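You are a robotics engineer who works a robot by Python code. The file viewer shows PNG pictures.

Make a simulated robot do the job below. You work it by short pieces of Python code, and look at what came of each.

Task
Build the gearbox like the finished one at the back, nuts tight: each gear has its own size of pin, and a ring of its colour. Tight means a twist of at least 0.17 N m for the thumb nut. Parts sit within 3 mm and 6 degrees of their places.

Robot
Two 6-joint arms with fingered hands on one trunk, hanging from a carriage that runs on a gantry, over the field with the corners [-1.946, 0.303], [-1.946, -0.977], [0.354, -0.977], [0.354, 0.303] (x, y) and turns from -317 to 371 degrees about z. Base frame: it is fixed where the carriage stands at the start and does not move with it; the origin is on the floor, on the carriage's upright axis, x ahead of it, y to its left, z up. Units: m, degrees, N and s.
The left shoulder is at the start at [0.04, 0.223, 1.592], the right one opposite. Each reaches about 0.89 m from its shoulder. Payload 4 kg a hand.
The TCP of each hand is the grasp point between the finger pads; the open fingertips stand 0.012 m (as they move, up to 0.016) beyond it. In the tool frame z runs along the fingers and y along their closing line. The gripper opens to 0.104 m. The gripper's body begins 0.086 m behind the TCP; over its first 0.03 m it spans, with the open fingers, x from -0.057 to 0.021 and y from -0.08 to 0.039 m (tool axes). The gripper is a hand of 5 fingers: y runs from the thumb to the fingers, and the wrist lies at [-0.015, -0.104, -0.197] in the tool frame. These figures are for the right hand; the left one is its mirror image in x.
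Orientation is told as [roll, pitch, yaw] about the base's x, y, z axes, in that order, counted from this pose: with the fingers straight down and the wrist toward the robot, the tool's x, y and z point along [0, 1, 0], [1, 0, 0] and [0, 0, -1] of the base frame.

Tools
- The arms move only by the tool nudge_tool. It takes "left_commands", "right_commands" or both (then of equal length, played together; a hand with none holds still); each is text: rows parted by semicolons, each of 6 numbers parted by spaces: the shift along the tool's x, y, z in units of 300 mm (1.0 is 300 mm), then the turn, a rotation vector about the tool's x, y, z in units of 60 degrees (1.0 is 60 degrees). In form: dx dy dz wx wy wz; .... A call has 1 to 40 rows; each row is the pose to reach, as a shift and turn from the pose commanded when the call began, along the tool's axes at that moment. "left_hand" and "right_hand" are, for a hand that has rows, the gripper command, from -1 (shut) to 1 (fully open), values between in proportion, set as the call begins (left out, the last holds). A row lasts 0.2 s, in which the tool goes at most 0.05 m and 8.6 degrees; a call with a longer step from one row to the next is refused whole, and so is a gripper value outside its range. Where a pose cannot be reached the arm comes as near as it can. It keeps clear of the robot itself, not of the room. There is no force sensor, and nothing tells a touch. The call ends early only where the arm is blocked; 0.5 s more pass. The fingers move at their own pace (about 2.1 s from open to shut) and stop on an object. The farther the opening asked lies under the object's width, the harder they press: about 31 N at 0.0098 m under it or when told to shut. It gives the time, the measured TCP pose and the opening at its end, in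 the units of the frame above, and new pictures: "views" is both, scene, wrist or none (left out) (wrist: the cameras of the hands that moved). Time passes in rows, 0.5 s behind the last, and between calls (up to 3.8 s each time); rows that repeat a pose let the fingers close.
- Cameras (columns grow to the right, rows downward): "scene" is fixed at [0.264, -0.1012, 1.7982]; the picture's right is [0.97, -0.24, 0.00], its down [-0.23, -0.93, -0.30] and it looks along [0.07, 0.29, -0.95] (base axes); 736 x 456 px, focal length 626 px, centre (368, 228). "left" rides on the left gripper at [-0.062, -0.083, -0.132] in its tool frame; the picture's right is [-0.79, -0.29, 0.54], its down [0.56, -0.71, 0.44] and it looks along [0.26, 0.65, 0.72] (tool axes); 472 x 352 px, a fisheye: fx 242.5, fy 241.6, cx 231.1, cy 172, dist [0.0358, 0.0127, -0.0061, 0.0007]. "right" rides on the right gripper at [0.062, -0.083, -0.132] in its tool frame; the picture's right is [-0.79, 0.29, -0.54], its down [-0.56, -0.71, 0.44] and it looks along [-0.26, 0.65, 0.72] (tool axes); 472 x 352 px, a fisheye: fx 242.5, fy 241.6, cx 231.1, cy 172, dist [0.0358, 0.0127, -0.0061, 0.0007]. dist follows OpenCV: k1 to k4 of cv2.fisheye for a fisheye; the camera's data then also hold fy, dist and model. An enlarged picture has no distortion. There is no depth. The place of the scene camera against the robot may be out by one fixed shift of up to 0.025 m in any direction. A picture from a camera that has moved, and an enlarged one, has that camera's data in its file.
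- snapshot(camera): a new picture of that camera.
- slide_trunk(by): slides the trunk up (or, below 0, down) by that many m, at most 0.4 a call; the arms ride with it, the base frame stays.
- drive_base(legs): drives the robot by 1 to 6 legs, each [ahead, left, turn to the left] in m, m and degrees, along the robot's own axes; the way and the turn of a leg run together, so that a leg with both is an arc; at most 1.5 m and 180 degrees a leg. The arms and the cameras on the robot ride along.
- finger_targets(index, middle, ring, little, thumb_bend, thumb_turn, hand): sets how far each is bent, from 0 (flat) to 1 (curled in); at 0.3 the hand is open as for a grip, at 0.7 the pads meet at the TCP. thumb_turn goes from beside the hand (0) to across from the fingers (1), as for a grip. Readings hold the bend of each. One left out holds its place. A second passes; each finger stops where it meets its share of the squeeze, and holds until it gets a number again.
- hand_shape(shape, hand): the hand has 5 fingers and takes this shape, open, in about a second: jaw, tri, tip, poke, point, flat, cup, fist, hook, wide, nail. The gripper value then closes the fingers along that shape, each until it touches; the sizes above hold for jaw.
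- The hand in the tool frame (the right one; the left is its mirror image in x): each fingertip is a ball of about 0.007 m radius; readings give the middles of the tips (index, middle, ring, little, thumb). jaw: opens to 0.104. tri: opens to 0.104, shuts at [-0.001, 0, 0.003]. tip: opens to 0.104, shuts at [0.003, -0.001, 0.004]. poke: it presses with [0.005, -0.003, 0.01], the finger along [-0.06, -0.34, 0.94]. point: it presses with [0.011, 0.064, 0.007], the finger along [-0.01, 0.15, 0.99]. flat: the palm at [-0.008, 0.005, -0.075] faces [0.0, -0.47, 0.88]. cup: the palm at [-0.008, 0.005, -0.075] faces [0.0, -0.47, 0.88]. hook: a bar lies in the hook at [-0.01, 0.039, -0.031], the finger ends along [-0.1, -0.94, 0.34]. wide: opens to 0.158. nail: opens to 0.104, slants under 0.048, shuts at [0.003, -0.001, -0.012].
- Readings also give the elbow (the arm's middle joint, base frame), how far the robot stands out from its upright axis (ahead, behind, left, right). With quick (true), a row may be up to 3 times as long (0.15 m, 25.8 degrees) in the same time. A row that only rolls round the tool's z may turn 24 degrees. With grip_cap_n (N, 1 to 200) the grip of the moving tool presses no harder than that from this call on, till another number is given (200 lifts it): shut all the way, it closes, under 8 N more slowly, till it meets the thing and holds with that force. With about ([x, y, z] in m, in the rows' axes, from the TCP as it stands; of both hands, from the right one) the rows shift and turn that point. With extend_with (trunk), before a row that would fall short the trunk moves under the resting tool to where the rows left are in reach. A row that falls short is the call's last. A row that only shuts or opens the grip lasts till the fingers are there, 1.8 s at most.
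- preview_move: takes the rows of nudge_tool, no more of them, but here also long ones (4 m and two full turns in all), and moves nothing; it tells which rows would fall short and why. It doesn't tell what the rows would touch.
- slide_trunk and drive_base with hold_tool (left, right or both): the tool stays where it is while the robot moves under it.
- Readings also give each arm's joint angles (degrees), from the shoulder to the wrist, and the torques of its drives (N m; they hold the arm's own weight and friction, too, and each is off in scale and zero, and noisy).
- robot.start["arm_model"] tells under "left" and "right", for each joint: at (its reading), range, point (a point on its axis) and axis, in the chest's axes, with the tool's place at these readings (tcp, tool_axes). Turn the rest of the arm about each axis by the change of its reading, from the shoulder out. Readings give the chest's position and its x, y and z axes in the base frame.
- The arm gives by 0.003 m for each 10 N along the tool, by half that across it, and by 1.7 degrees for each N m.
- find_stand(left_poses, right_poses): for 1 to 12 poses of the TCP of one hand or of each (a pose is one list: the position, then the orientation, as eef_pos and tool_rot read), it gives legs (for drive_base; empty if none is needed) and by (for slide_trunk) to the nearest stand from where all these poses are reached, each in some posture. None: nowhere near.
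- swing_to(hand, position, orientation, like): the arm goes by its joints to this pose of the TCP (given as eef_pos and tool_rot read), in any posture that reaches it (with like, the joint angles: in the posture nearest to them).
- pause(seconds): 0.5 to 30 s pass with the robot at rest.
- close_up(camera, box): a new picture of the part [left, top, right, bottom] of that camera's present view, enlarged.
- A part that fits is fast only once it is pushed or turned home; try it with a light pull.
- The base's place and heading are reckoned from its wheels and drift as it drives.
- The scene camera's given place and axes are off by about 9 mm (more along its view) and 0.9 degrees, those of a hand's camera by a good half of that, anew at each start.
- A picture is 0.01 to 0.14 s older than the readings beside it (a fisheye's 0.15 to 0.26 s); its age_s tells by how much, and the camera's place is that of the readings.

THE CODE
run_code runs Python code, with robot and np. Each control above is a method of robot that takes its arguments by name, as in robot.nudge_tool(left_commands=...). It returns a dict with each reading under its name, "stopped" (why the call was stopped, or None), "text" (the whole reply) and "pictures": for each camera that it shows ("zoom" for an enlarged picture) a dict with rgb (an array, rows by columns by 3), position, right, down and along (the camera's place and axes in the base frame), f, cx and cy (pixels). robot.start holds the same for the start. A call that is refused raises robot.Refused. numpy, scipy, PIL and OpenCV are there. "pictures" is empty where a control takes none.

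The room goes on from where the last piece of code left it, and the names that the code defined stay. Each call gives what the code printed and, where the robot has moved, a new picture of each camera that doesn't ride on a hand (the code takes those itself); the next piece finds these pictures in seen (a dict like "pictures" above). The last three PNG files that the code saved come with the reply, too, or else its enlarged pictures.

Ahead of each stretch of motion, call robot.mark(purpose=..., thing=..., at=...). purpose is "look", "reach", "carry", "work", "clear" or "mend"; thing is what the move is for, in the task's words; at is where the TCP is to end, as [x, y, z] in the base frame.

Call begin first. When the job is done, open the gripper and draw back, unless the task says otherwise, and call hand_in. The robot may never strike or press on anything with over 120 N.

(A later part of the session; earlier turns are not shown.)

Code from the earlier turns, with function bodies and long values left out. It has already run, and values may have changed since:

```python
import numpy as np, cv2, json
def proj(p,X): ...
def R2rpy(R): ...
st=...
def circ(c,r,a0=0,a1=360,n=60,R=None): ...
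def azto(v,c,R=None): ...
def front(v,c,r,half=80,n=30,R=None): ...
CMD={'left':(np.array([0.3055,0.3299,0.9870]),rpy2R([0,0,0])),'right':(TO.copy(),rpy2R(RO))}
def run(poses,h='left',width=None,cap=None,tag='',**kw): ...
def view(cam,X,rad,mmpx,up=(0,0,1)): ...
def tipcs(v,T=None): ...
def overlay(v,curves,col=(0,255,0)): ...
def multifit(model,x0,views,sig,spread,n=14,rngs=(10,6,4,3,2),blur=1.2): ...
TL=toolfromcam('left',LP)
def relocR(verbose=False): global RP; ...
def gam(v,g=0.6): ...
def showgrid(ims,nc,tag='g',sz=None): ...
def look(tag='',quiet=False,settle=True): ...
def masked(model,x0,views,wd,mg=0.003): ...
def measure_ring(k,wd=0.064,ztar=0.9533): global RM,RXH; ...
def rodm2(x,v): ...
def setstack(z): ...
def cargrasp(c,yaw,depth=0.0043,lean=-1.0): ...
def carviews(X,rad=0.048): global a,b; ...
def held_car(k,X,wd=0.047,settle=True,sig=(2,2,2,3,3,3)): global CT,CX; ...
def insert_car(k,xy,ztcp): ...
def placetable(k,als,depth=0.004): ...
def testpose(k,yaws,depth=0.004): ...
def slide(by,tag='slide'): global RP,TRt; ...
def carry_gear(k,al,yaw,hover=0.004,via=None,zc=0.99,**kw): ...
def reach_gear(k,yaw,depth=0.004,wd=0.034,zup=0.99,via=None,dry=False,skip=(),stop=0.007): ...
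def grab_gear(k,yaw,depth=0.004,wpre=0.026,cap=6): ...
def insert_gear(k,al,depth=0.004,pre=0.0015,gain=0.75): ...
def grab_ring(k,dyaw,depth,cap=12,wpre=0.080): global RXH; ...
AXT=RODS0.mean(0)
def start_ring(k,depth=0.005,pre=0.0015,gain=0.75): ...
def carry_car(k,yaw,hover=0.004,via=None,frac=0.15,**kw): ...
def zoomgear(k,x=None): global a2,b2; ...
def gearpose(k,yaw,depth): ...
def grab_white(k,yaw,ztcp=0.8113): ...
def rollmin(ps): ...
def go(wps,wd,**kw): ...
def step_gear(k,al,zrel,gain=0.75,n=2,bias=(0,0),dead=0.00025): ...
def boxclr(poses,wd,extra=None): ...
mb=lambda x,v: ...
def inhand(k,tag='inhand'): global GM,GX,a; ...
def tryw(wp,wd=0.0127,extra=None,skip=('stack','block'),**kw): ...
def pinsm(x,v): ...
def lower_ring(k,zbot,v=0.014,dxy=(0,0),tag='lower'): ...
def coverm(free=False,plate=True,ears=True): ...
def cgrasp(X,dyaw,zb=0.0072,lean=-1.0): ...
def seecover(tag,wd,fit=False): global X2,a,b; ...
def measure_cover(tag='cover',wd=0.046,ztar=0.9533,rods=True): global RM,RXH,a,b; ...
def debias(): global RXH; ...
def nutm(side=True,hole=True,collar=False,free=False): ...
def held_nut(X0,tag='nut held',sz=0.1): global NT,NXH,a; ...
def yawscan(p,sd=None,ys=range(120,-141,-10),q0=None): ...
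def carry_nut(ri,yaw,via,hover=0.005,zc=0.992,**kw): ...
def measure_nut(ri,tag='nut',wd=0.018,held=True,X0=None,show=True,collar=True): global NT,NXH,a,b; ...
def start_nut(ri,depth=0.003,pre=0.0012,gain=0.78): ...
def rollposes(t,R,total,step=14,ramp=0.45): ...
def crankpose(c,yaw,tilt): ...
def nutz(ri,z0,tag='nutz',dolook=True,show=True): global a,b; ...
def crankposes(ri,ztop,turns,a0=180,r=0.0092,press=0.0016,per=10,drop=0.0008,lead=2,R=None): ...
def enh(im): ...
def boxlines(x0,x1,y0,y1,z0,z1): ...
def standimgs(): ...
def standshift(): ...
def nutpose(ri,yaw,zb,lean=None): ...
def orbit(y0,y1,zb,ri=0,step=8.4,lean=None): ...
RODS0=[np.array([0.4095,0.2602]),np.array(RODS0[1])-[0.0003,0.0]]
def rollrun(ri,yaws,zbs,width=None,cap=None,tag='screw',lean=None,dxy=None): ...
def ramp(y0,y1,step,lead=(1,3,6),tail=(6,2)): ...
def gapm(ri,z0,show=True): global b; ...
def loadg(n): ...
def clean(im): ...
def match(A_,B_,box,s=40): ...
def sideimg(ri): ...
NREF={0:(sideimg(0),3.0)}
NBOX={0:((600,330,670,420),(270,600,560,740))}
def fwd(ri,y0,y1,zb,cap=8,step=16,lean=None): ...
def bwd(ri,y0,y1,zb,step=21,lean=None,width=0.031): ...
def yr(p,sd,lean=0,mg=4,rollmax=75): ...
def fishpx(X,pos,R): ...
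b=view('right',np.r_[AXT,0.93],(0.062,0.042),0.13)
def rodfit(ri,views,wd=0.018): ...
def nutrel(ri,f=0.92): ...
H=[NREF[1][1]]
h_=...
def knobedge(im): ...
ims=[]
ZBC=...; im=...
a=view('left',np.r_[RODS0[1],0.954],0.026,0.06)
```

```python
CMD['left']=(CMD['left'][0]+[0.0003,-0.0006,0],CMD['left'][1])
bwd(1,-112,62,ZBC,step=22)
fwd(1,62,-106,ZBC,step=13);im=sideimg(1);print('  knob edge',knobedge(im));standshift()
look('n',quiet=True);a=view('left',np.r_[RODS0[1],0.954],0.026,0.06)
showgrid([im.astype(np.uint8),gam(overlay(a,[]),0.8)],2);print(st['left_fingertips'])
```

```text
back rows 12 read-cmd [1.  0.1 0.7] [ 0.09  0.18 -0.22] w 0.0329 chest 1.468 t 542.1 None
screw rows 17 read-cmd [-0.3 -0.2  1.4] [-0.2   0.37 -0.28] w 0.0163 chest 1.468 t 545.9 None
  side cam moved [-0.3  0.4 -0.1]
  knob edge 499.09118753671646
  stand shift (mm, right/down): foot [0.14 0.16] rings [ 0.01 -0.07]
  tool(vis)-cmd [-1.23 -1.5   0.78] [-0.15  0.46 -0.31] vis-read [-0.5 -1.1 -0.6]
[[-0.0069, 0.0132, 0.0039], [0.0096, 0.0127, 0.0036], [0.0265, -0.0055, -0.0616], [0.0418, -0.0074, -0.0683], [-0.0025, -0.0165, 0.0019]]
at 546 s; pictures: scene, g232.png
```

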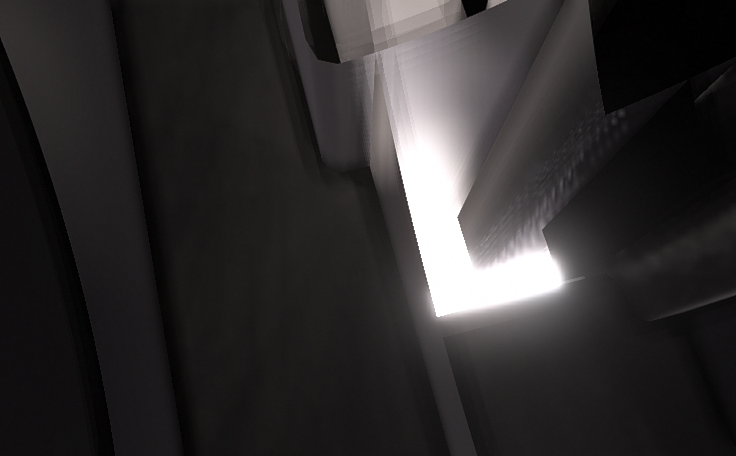

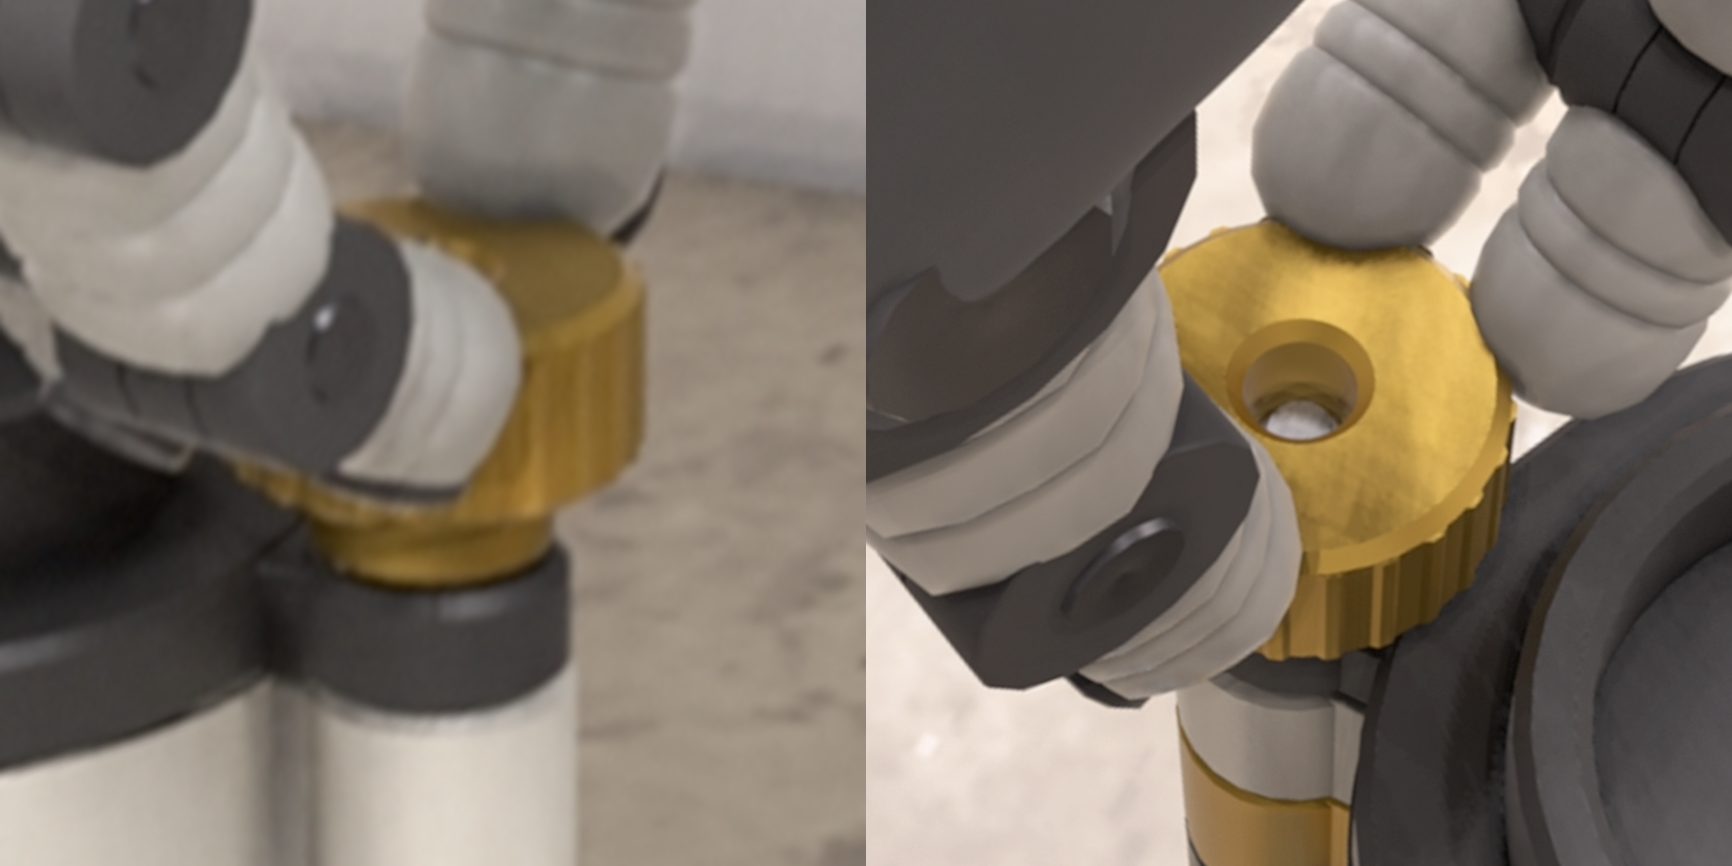

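```python
def ribs(v,c,ztop,az0,az1,N=24):
    an=np.arange(az0,az1,0.25);zs=ztop-np.linspace(0.003,0.0095,14);g=v['rgb'].astype(np.float32)[...,:2].mean(2);rows=[]
    for z in zs:
        P=np.stack([c[0]+0.01265*np.cos(np.radians(an)),c[1]+0.01265*np.sin(np.radians(an)),z+0*an],1);uv=np.asarray(proj(v,P),np.float32)
        rows.append(cv2.remap(g,uv[None,:,0],uv[None,:,1],cv2.INTER_LINEAR)[0])
    M=np.array(rows);s=np.median(M,0);s=s/cv2.GaussianBlur(s[None],(0,0),30)[0]-1;w_=np.hanning(len(an));z=(s*w_*np.exp(-1j*N*np.radians(an))).sum()/w_.sum()
    return (-np.degrees(np.angle(z))/N)%(360/N),abs(z),an,s
def nutphase(ri,wd=0.018,show=True,tag='ph'):
    global a,b,PH
    measure_nut(ri,held=False,X0=np.r_[RODS0[ri]*1e3,959.0,0,0],wd=wd,show=False,collar=False);c=NXH[:3]/1e3
    azl=azto(a,c,np.eye(3));p1=ribs(a,c[:2],c[2],azl-2,azl+52);PH=p1
    print('  rib phase (hand cam) %.1f amp %.3f | hand yaw %.2f'%(p1[0],p1[1],R2rpy(TL[1])[2]),'tips',st['left_fingertips'][0],st['left_fingertips'][1],st['left_fingertips'][4],'j',st['left_joint torques'][4:])
    if show: showgrid([gam(overlay(v,[]),0.8) for v in(a,b)],2)
    return p1[0]
ZD=0.9552
rollrun(1,[-105,-101,-92,-78,-64,-56,-53,-52],[0.9587,0.9587,0.958,0.957,0.956,0.9554,ZD,ZD],width=0.030,cap=12,tag='back',lean=1.0)
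nutphase(1,wd=0.03)
```

```text
back rows 8 read-cmd [ 0.7  0.4 -0.6] [ 0.13  0.48 -0.09] w 0.0302 chest 1.468 t 548.4 None
loc left 9 tiles 354 pts med 0.071 d [-0.43 -0.5  -1.21] [0.003 0.071 0.049] sd [0.04 0.05 0.02]
  tool(vis)-cmd [-0.67 -0.63 -1.29] [0.08 0.39 0.  ] vis-read [-1.2 -1.  -0.5]
  side cam moved [-0.1 -0.5  0. ]
Traceback (most recent call last):
  File "code273", line 10, in nutphase
    measure_nut(ri,held=False,X0=np.r_[RODS0[ri]*1e3,959.0,0,0],wd=wd,show=False,collar=False);c=NXH[:3]/1e3
    ~~~~~~~~~~~^^^^^^^^^^^^^^^^^^^^^^^^^^^^^^^^^^^^^^^^^^^^^^^^^^^^^^^^^^^^^^^^^^^^^^^^^^^^^^^
  File "code232", line 13, in measure_nut
    NXH=multifit(m,X0,[a,b],[2,2,2,3,3],[.5,.5,.5,1,1],n=10,rngs=(10,6,4,3,2));R=tiltR(NXH[3:5]);c=NXH[:3]/1e3
  File "code72", line 17, in multifit
    x=edgefit(model,xs,views,sig=sig,rngs=rngs,blur=blur);sc=edgescore(model,x,views)
  File "code41", line 10, in edgefit
    cs=cp(model(x,v));uv=[proj(v,c) for c,_ in cs];pol=np.concatenate([np.full(len(c),p) for c,p in cs]);tn=np.concatenate([np.gradient(u,axis=0) for u in uv]);uv=np.concatenate(uv)
                                                       ~~~~~~~~~~~~~~^^^^^^^^^^^^^^^^^^^^^^^^^^^^^^^^^^^
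ValueError: need at least one array to concatenate
at 549 s; pictures: scene, 5560_zoom.png, 5561_zoom.png, 5562_zoom.png
```

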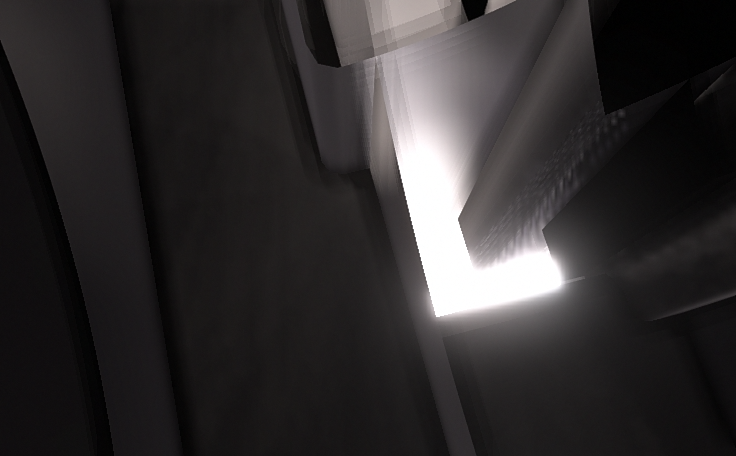

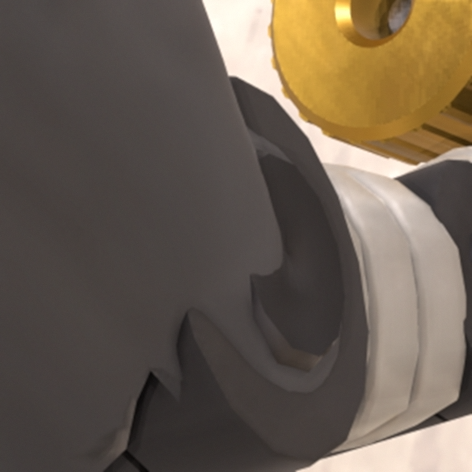

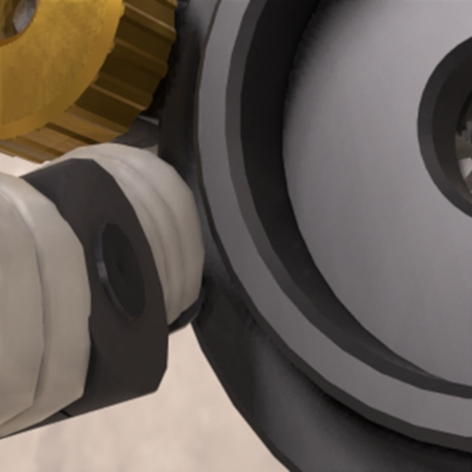

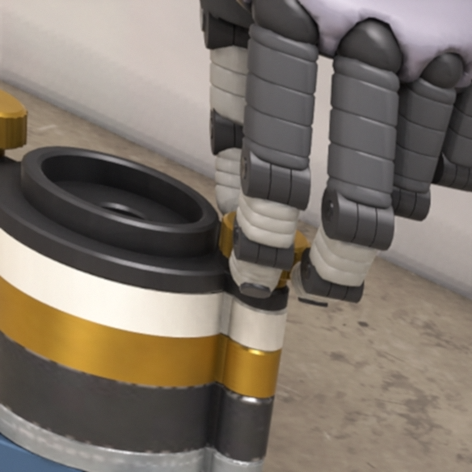

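```python
def nutphase(ri,wd=0.018,show=True,tag='ph',dolook=True):
    global a,PH,NXH
    if dolook: look(tag,quiet=True)
    X0=np.r_[RODS0[ri]*1e3,959.0,0,0];a=view('left',X0[:3]/1e3-[0,0,0.005],0.024,0.055);m=masked(nutm(side=False),X0,[a],wd)
    NXH=multifit(m,X0,[a],[2,2,.02,.01,.01],[.5,.5,.001,.001,.001],n=8,rngs=(14,8,4,3,2));c=NXH[:3]/1e3
    azl=azto(a,c,np.eye(3));PH=ribs(a,c[:2],c[2],azl-4,azl+50)
    print('  nut in tool',(TL[1].T@(c-TL[0])*1e3).round(1),'rib phase %.1f amp %.3f | hand yaw %.2f'%(PH[0],PH[1],R2rpy(TL[1])[2]),'w',st['left_gripper_width'],'tips',st['left_fingertips'][0],st['left_fingertips'][1],st['left_fingertips'][4],'j',st['left_joint torques'][4:])
    an=PH[0]+15*np.arange(24);an=an[np.abs((an-azl-15+180)%360-180)<55]
    cs=[np.stack([c[0]+0.0128*np.cos(np.radians(q))+0*zz,c[1]+0.0128*np.sin(np.radians(q))+0*zz,c[2]-zz],1) for q in an for zz in [np.linspace(0.0095,0.012,4)]]
    im=gam(overlay(a,m(NXH,a)+cs),0.75)
    if show: showgrid([im],1)
    return im
nutphase(1,wd=0.03,dolook=False);
```

```text
multifit score 6.08 [495.86 260.2  959.    -0.    -0.  ]
  nut in tool [ 1.  -0.  -2.1] rib phase 9.2 amp 0.085 | hand yaw -52.00 w 0.0302 tips [-0.0071, 0.0211, 0.0039] [0.0103, 0.0229, 0.0041] [0.0002, -0.0225, 0.002] j [-0.43, 0.48, 0.04]
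at 549 s; pictures: g233.png
```

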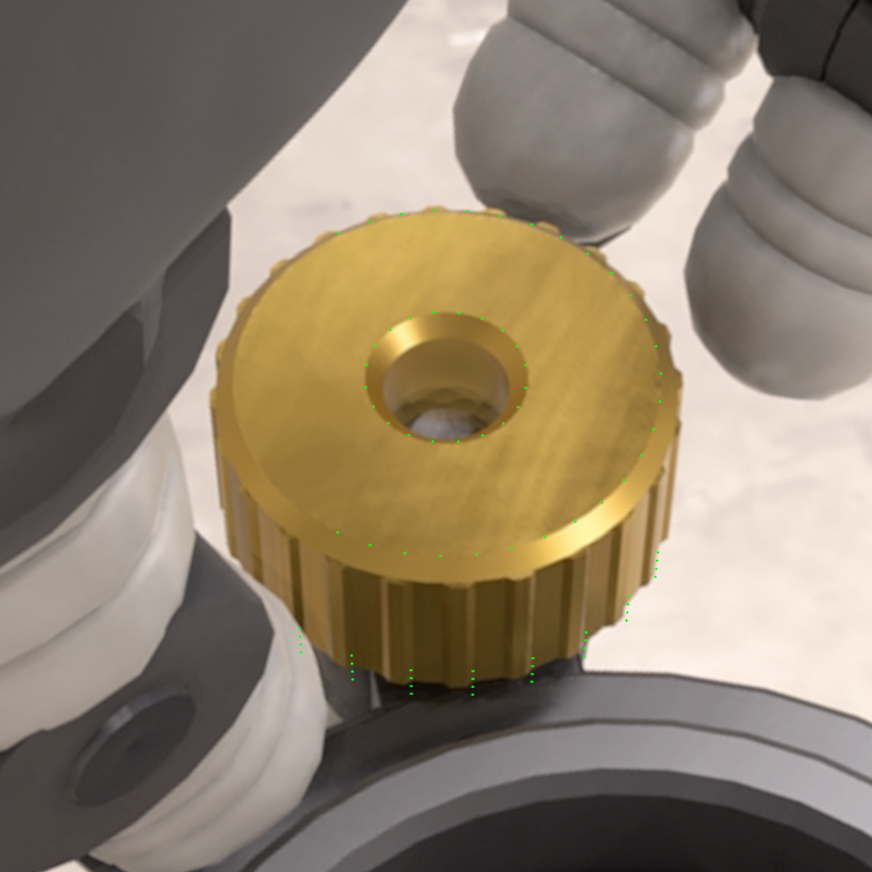

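```python
RODS0[1]=np.array([0.4958,0.2605]);ims=[]
def tstep(ri,ys,lean,cap=None,zd=None):
    rollrun(ri,ys,ZD if zd is None else zd,width=0.0 if cap else None,cap=cap,lean=lean,tag='tighten');im=nutphase(ri,show=False);relocR();standshift();return im
ims.append(tstep(1,[-52,-52.5,-54,-58],1.0,cap=16))
for y in (-69,-80): ims.append(tstep(1,[y+7,y+2,y],1.0))
showgrid(ims,3)
```

```text
tighten rows 4 read-cmd [ 1.   0.4 -0.7] [-0.13  0.39  0.11] w 0.0163 chest 1.468 t 551.5 None
  tool(vis)-cmd [-0.25 -0.57 -1.18] [-0.08  0.45  0.11] vis-read [-1.3 -1.  -0.5]
multifit score 6.62 [495.72 260.22 958.99  -0.     0.  ]
  nut in tool [ 0.6 -0.8 -2. ] rib phase 9.4 amp 0.085 | hand yaw -57.90 w 0.0162 tips [-0.0066, 0.0138, 0.0042] [0.0102, 0.0138, 0.0047] [-0.0013, -0.0177, 0.0029] j [-0.67, 0.99, -0.07]
  side cam moved [-0.4 -0.2 -0.2]
  stand shift (mm, right/down): foot [0. 0.] rings [ 0.01 -0.1 ]
tighten rows 3 read-cmd [ 1.   0.7 -0.5] [-0.11  0.28  0.41] w 0.0163 chest 1.468 t 553.0 None
  tool(vis)-cmd [-0.37 -0.4  -1.02] [-0.09  0.33  0.42] vis-read [-1.  -1.1 -0.4]
multifit score 6.90 [495.79 260.16 958.98   0.     0.  ]
  nut in tool [ 0.6 -0.5 -1.8] rib phase 8.4 amp 0.064 | hand yaw -68.59 w 0.0164 tips [-0.0066, 0.0151, 0.0042] [0.0102, 0.0138, 0.0047] [-0.0024, -0.0162, 0.0037] j [-0.66, 0.55, -0.17]
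  side cam moved [ 0.2 -0.2  0.1]
  stand shift (mm, right/down): foot [0.01 0.  ] rings [ 0.  -0.1]
tighten rows 3 read-cmd [ 0.9  0.6 -0.2] [-0.05  0.3   0.11] w 0.0164 chest 1.468 t 554.5 None
  tool(vis)-cmd [-0.4  -0.73 -0.69] [-0.07  0.42  0.15] vis-read [-1.4 -1.2 -0.5]
multifit score 7.11 [496.   259.88 958.99   0.     0.  ]
  nut in tool [ 0.9 -0.6 -1.5] rib phase 5.2 amp 0.040 | hand yaw -79.86 w 0.0164 tips [-0.0064, 0.0144, 0.0039] [0.0102, 0.0138, 0.0047] [0.0025, -0.0165, 0.0026] j [0.07, 0.53, -0.1]
  side cam moved [-0.2  0.4 -0.1]
  stand shift (mm, right/down): foot [0.11 0.16] rings [ 0.22 -0.07]
at 555 s; pictures: scene, g234.png
```

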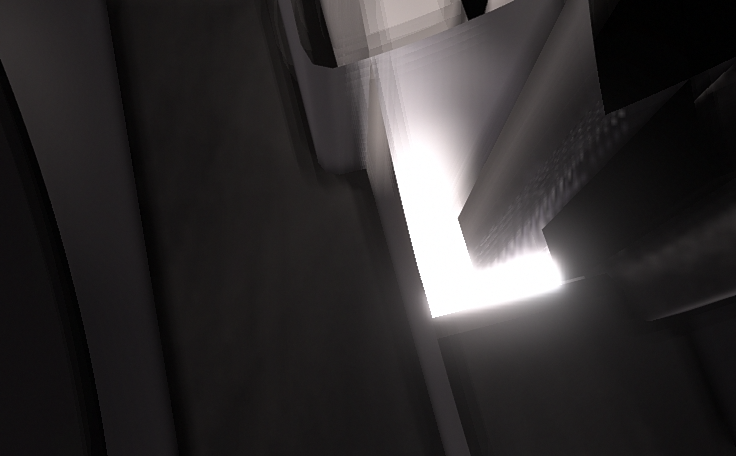

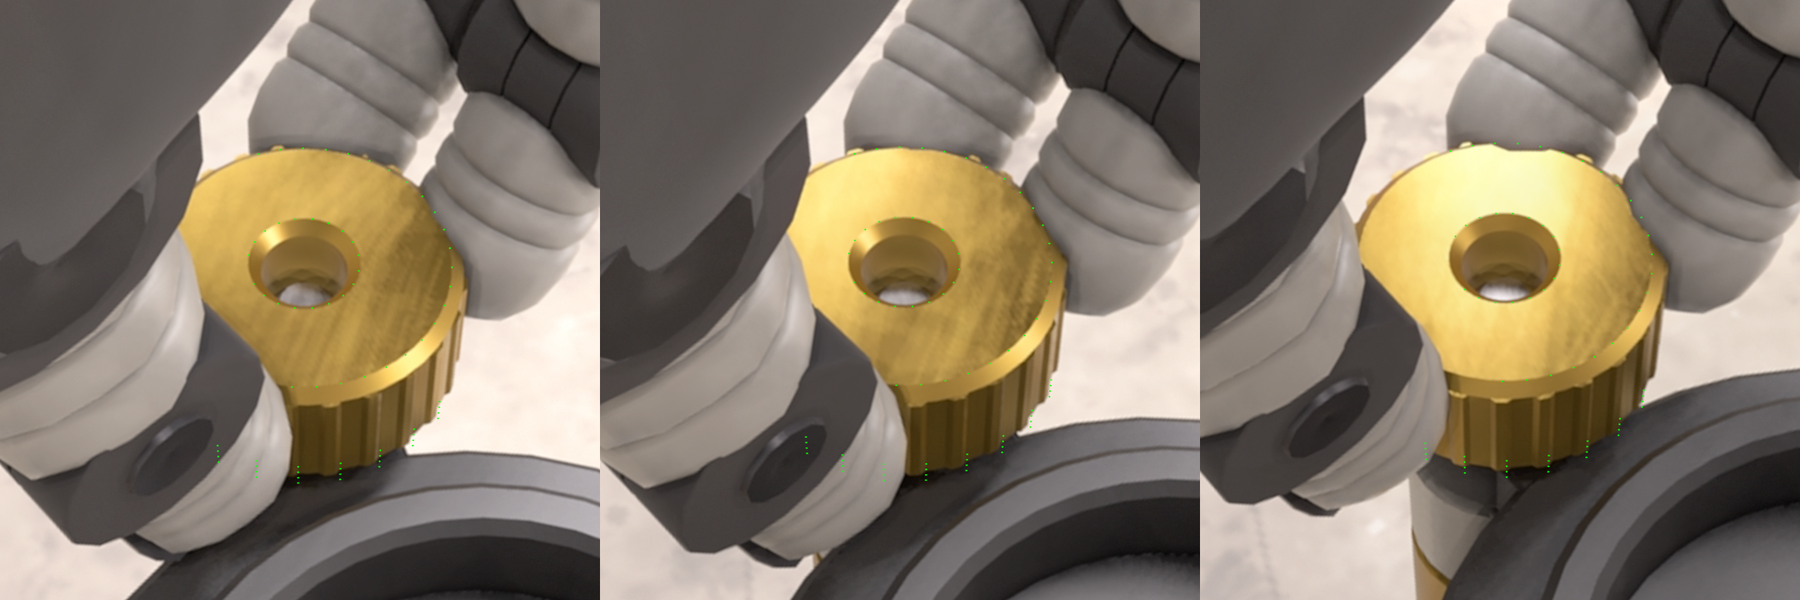

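```python
def toptex(v,c):
    g=np.log(v['rgb'].astype(np.float32)[...,1:].mean(2)+10);r=np.linspace(0.0052,0.0108,40);an=np.arange(0,360,0.5);A_,R_=np.meshgrid(np.radians(an),r)
    P=np.stack([c[0]+R_*np.cos(A_),c[1]+R_*np.sin(A_),c[2]+0*A_],-1).reshape(-1,3);uv=np.asarray(proj(v,P),np.float32)
    hp=cv2.GaussianBlur(g,(0,0),1.2)-cv2.GaussianBlur(g,(0,0),7);rgb=v['rgb'].astype(np.float32);ok=((rgb[...,0]-rgb[...,2])>35).astype(np.uint8);ok=cv2.erode(ok,np.ones((21,21))).astype(np.float32)
    f=lambda im:cv2.remap(im,uv[:,0].reshape(A_.shape),uv[:,1].reshape(A_.shape),cv2.INTER_LINEAR)
    return np.clip(f(hp),-0.04,0.04)*f(ok),f(ok)
def turned(T0,T1,rng=70):
    ks=np.arange(-2*rng,2*rng+1);c=[]
    for k_ in ks:
        B_=np.roll(T1[0],k_,1);W_=np.roll(T1[1],k_,1)*T0[1];c.append((T0[0]*B_).sum()/np.sqrt((T0[0]**2*W_).sum()*(B_**2*W_).sum()+1e-12))
    c=np.array(c);j=c.argmax();return ks[j]*0.5,round(float(c[j]),2),round(float(np.sort(c[np.abs(ks-ks[j])>8])[-1]),2)   # clockwise degrees
TT=[toptex(a,NXH[:3]/1e3)];ims=[]
for ys,cap in (([-80,-82,-87,-91,-93],26),([-97,-102,-105],None)):
    ims.append(tstep(1,ys,1.0,cap=cap));TT.append(toptex(a,NXH[:3]/1e3));print('  TURNED',turned(TT[-2],TT[-1]))
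showgrid(ims,2)
```

```text
tighten rows 5 read-cmd [ 2.3 -0.5 -0.6] [-0.08  0.3   0.2 ] w 0.0137 chest 1.468 t 556.3 None
  tool(vis)-cmd [ 1.45 -0.57 -0.85] [-0.07  0.42  0.23] vis-read [-0.9 -0.1 -0.3]
multifit score 6.91 [496.   259.89 958.97   0.01   0.01]
  nut in tool [-1.  -0.5 -1.6] rib phase 1.6 amp 0.040 | hand yaw -92.78 w 0.0137 tips [-0.007, 0.0144, 0.0038] [0.0093, 0.0133, 0.004] [-0.0007, -0.0162, 0.0025] j [0.66, -0.52, -0.01]
  side cam moved [0.8 0.3 0.3]
  stand shift (mm, right/down): foot [0.16 0.16] rings [ 0.22 -0.05]
  TURNED (np.float64(2.5), 0.27, 0.22)
tighten rows 3 read-cmd [ 2.5 -0.6 -0.4] [-0.14  0.24  0.2 ] w 0.0138 chest 1.468 t 557.7 None
  tool(vis)-cmd [ 1.48 -0.81 -0.72] [0.01 0.32 0.21] vis-read [-1.1 -0.2 -0.3]
multifit score 5.83 [495.94 259.89 958.99   0.     0.  ]
  nut in tool [-1.1 -0.4 -1.5] rib phase 3.5 amp 0.090 | hand yaw -104.79 w 0.0137 tips [-0.007, 0.0144, 0.0038] [0.0093, 0.0133, 0.004] [-0.0014, -0.0161, 0.0022] j [0.78, -0.88, -0.01]
  side cam moved [ 0.  -0.1  0.1]
  stand shift (mm, right/down): foot [0.15 0.16] rings [ 0.15 -0.07]
  TURNED (np.float64(12.0), 0.25, 0.19)
at 558 s; pictures: scene, g235.png
```

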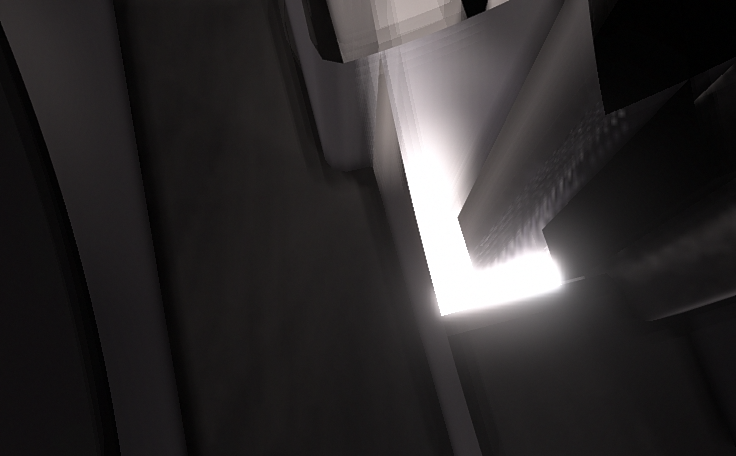

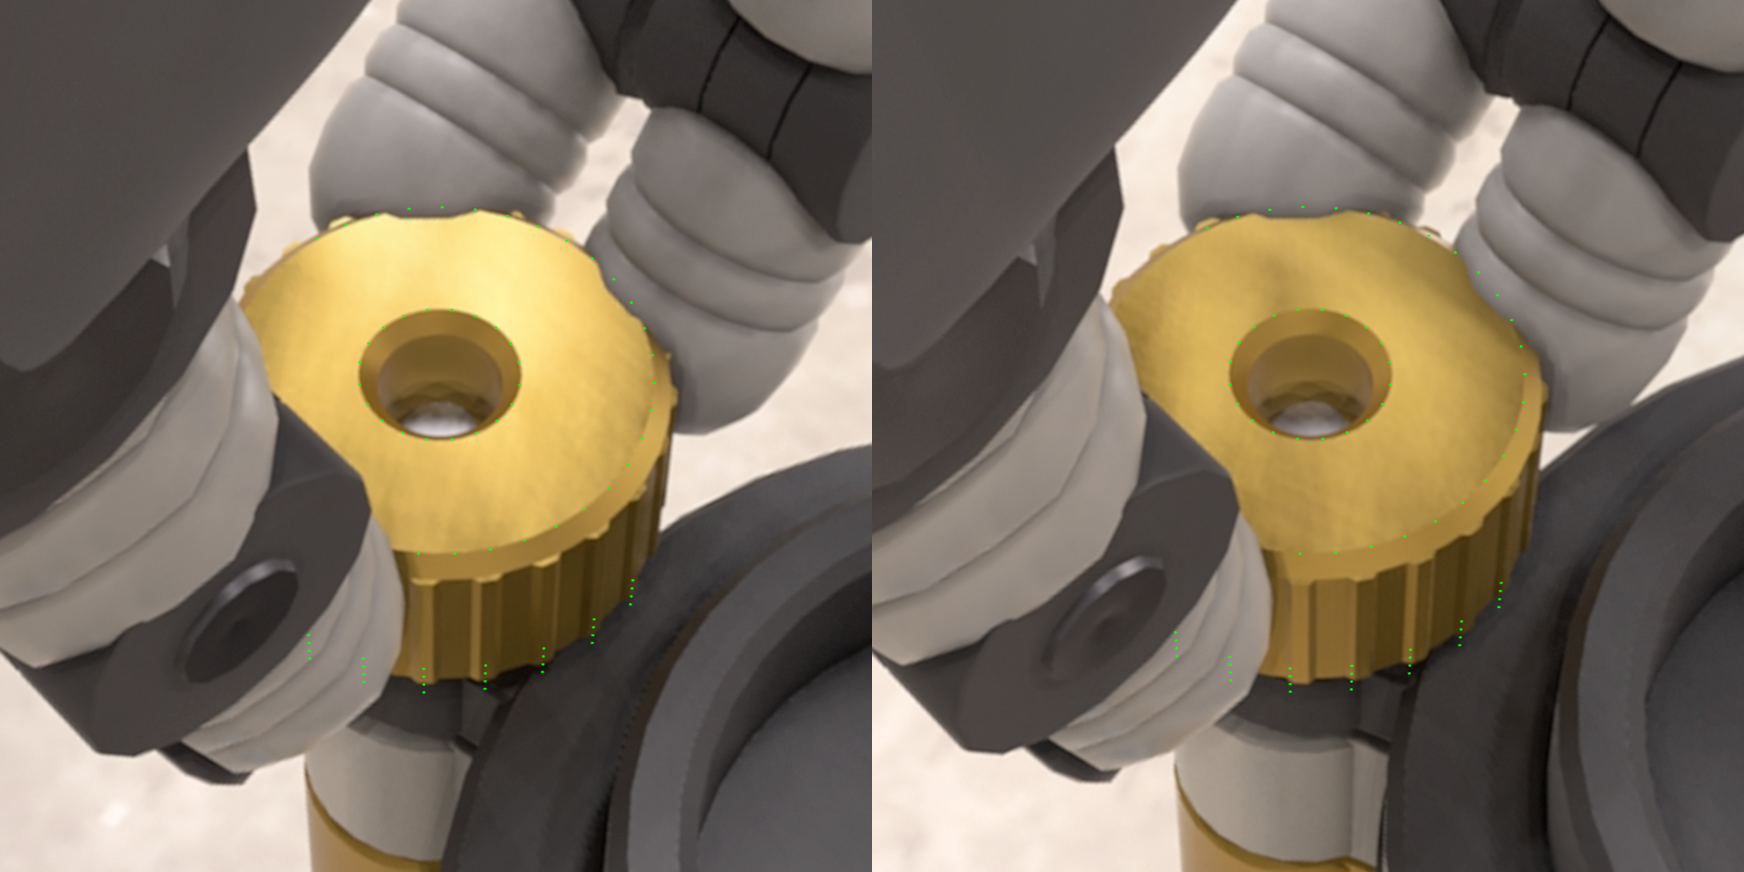

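```python
RODS0[1]=np.array([0.4959,0.2602])
rollrun(1,[-105,-103,-96,-84,-70,-61,-57,-56],ZD+0.0003,width=0.029,cap=12,tag='back',lean=1.0)
ims=[nutphase(1,wd=0.03,show=False)];TT=[toptex(a,NXH[:3]/1e3)]
for ys,cap in (([-56,-56.5,-58,-62,-70,-78,-86,-91,-93],28),([-97,-102,-105],None)):
    ims.append(tstep(1,ys,1.0,cap=cap));TT.append(toptex(a,NXH[:3]/1e3));print('  TURNED',turned(TT[-2],TT[-1]))
showgrid(ims[1:],2)
```

```text
back rows 8 read-cmd [-0.3  0.4  0.5] [-0.14  0.39 -0.39] w 0.0293 chest 1.468 t 561.1 None
  tool(vis)-cmd [ 0.31 -0.88  0.19] [-0.07  0.51 -0.41] vis-read [ 0.6 -1.3 -0.2]
multifit score 6.32 [496.05 259.78 959.     0.    -0.  ]
  nut in tool [ 0.4 -1.  -0.3] rib phase 11.0 amp 0.091 | hand yaw -56.41 w 0.0293 tips [-0.0073, 0.022, 0.0033] [0.0101, 0.0221, 0.0043] [-0.0001, -0.0227, 0.0027] j [-0.34, 0.44, 0.03]
tighten rows 9 read-cmd [2.9 1.1 1. ] [ 0.29 -0.11  0.6 ] w 0.0157 chest 1.468 t 564.1 None
  tool(vis)-cmd [3.46 0.6  0.26] [ 0.26 -0.03  0.71] vis-read [ 0.6 -0.5 -0.7]
multifit score 6.63 [495.82 259.67 958.97   0.     0.  ]
  nut in tool [-3.2  0.7 -0.5] rib phase 6.5 amp 0.042 | hand yaw -92.29 w 0.0157 tips [-0.0073, 0.0173, 0.0034] [0.0097, 0.0132, 0.003] [-0.0046, -0.0149, 0.0021] j [1.14, -0.96, 0.06]
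  side cam moved [0.3 0.3 0.1]
  stand shift (mm, right/down): foot [0.16 0.15] rings [ 0.15 -0.  ]
  TURNED (np.float64(13.0), 0.09, 0.08)
tighten rows 3 read-cmd [ 3.5 -5.   2.6] [-0.58  0.16 -0.2 ] w 0.0092 chest 1.4695 t 565.7 None
  tool(vis)-cmd [ 1.61 -6.06  1.63] [-0.59  0.26 -0.21] vis-read [-1.7 -1.6 -0.1]
multifit score 1.57 [496.5  260.62 959.    -0.    -0.  ]
  nut in tool [-2.4 -6.5  0.9] rib phase 10.7 amp 0.006 | hand yaw -105.22 w 0.0041 tips [-0.006, 0.0052, 0.0022] [0.0102, 0.0071, 0.0033] [0.0073, 0.0045, -0.0023] j [-2.27, -0.79, 0.05]
  side cam moved [-0.4 -1.9 -0.1]
  stand shift (mm, right/down): foot [-0.01 -0.  ] rings [ 0.68 -3.26]
  TURNED (np.float64(27.5), 0.17, 0.11)
at 566 s; pictures: scene, g236.png
```

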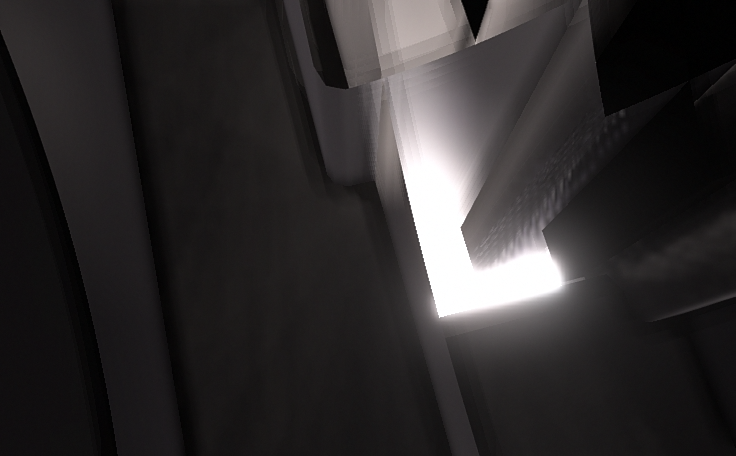

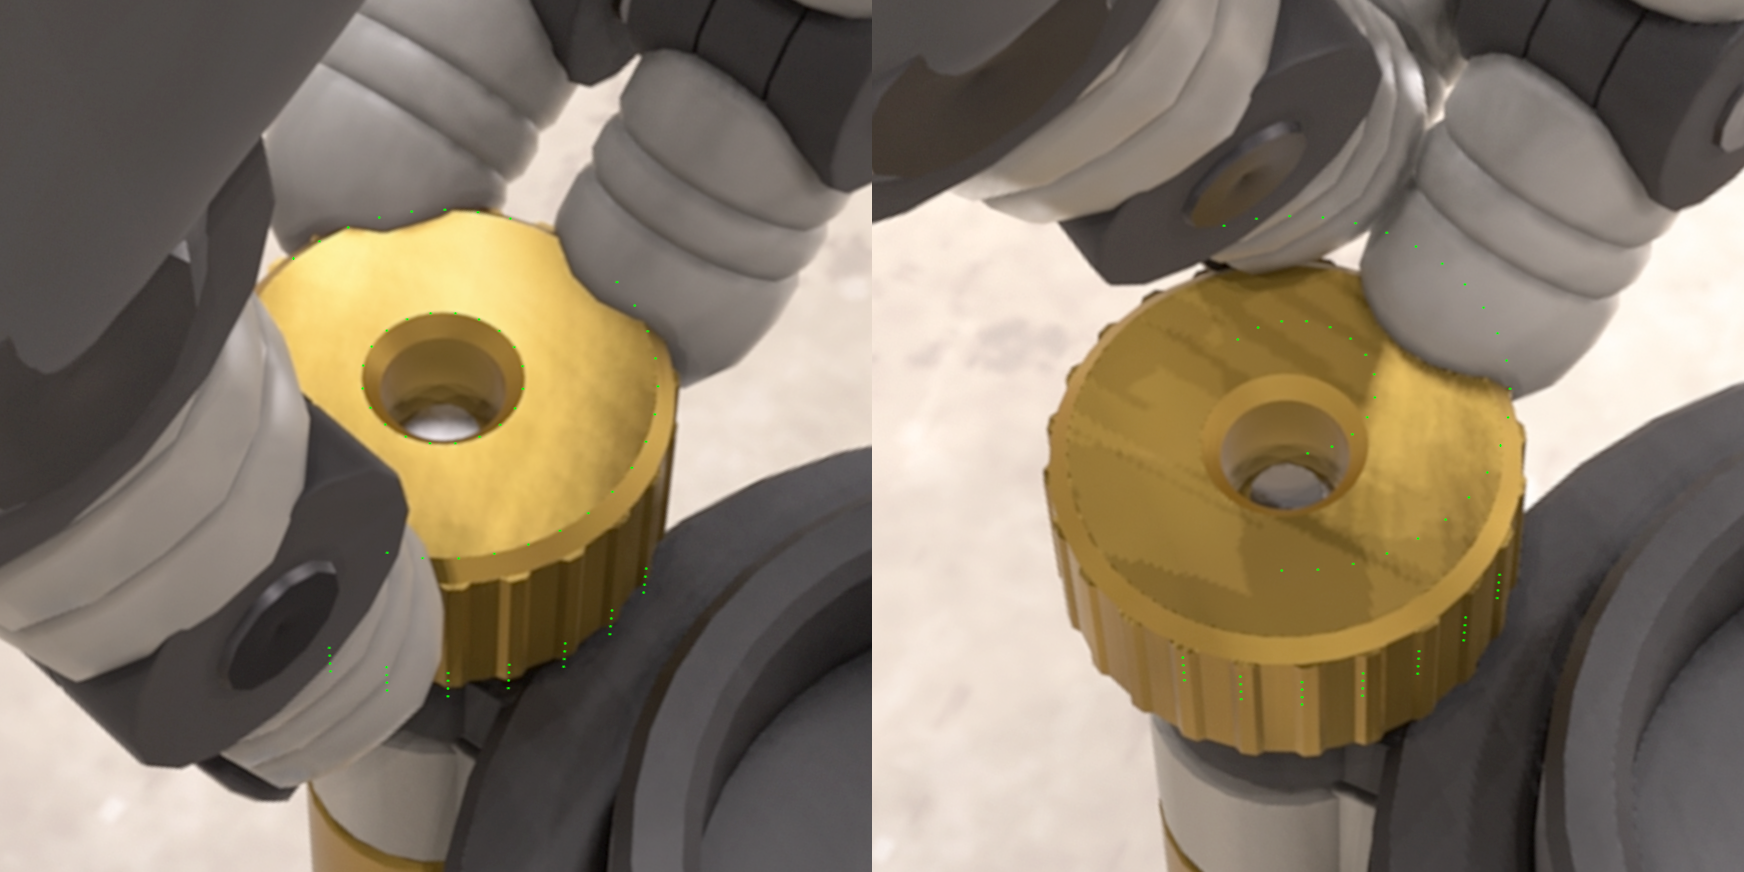

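```python
v=view('right',np.r_[AXT,0.895],(0.085,0.105),0.18)
cs=boxlines(0.403,0.503,0.211,0.311,0.8004,0.8075)+[front(v,np.r_[AXT,z_],0.035,85,50) for z_ in(0.86,0.8703,0.8977,0.9169,0.933)]
v2=view('left',np.r_[AXT+np.array([0.02,0]),0.94],0.07,0.15)
showgrid([gam(overlay(v,cs),0.8),gam(overlay(v2,[circ(np.r_[AXT,0.951],0.025)]+tipcs(v2)),0.8)],2);print(st['left_joint torques'])
```

```text
[5.77, 13.17, -0.04, 4.0, -2.27, -0.79, 0.05]
at 566 s; pictures: g237.png
```

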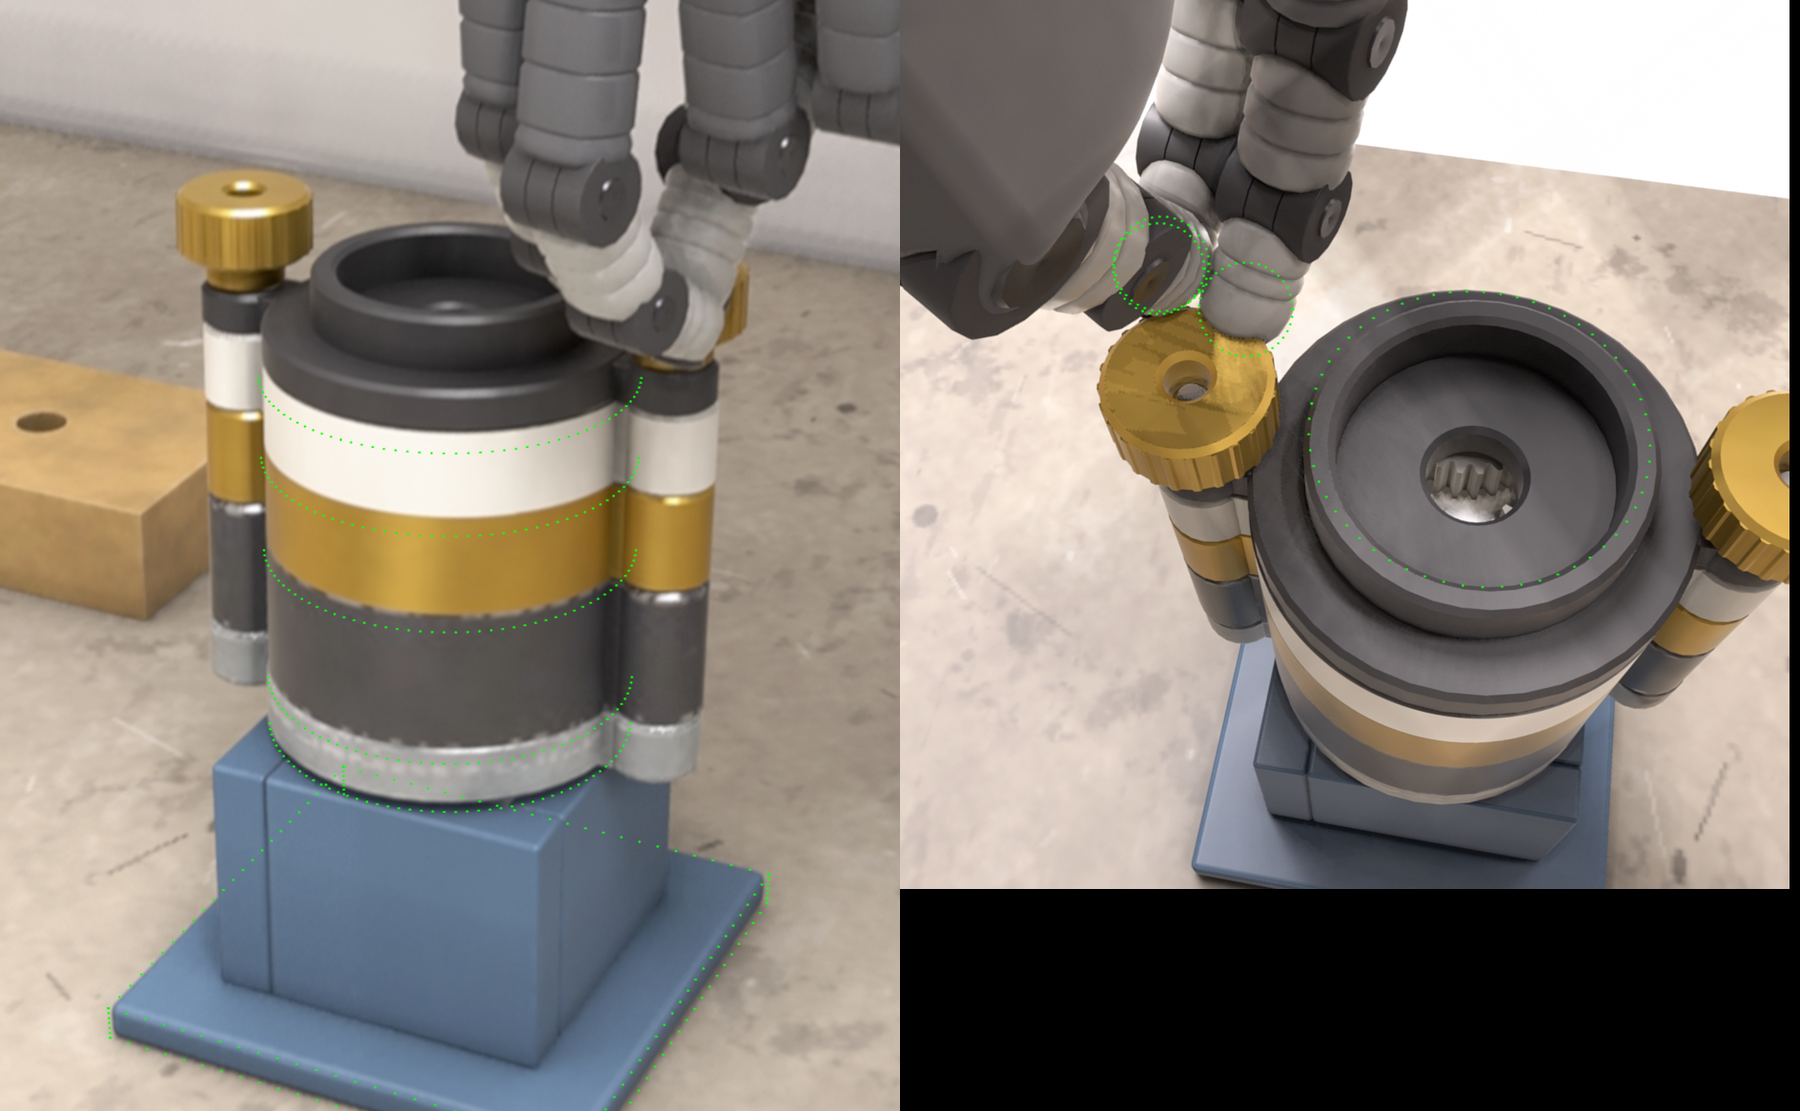

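```python
t,Rc=CMD['left'];u=np.r_[Rc[:2,1],0];robot.mark(purpose='mend',thing='thumb nut',at=list(t+u*0.012+[0,0,0.018]))
ps=[(t+u*d+[0,0,z],Rc) for d,z in ((0.002,0.0004),(0.0045,0.001),(0.007,0.002),(0.0095,0.0035),(0.012,0.007),(0.012,0.013),(0.012,0.018))]
run(ps,cap=8,tag='relieve');look('relieved');relocR();standshift()
v=view('right',np.r_[AXT,0.905],(0.075,0.075),0.16)
cs=[front(v,np.r_[AXT,z_],0.035,85,50) for z_ in(0.86,0.8703,0.8977,0.9169,0.933)]
v2=view('left',np.r_[AXT+np.array([0.01,0]),0.94],0.07,0.15)
showgrid([gam(overlay(v,cs),0.8),gam(overlay(v2,[circ(np.r_[AXT,0.951],0.025)]),0.8)],2);print(st['left_joint torques'],st['left_fingertips'])
```

```text
relieve rows 7 cmd [0.4924 0.2482 0.9762] [   0.    1. -105.] read-cmd [1.2 0.8 0.9] [ 0.01  0.41 -0.09] w 0.0 chest z 1.4693 t 568.1
loc left 11 tiles 705 pts med 0.088 d [ 0.32  0.2  -0.56] [0.033 0.101 0.008] sd [0.02 0.03 0.01]
  tool(vis)-cmd [ 0.44  0.65 -0.35] [-0.06  0.47 -0.08] vis-read [-0.8 -0.2 -1.1]
  side cam moved [-0.2  1.4 -0.2]
  stand shift (mm, right/down): foot [ 0.   -0.01] rings [ 0.09 -0.39]
[6.81, 8.39, 0.01, 5.78, -0.06, -0.02, 0.05] [[-0.0063, 0.0027, 0.0017], [0.0102, 0.004, 0.0046], [0.0267, -0.0049, -0.0646], [0.0438, -0.0067, -0.0702], [0.0024, 0.0017, -0.0006]]
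at 569 s; pictures: scene, g238.png
```

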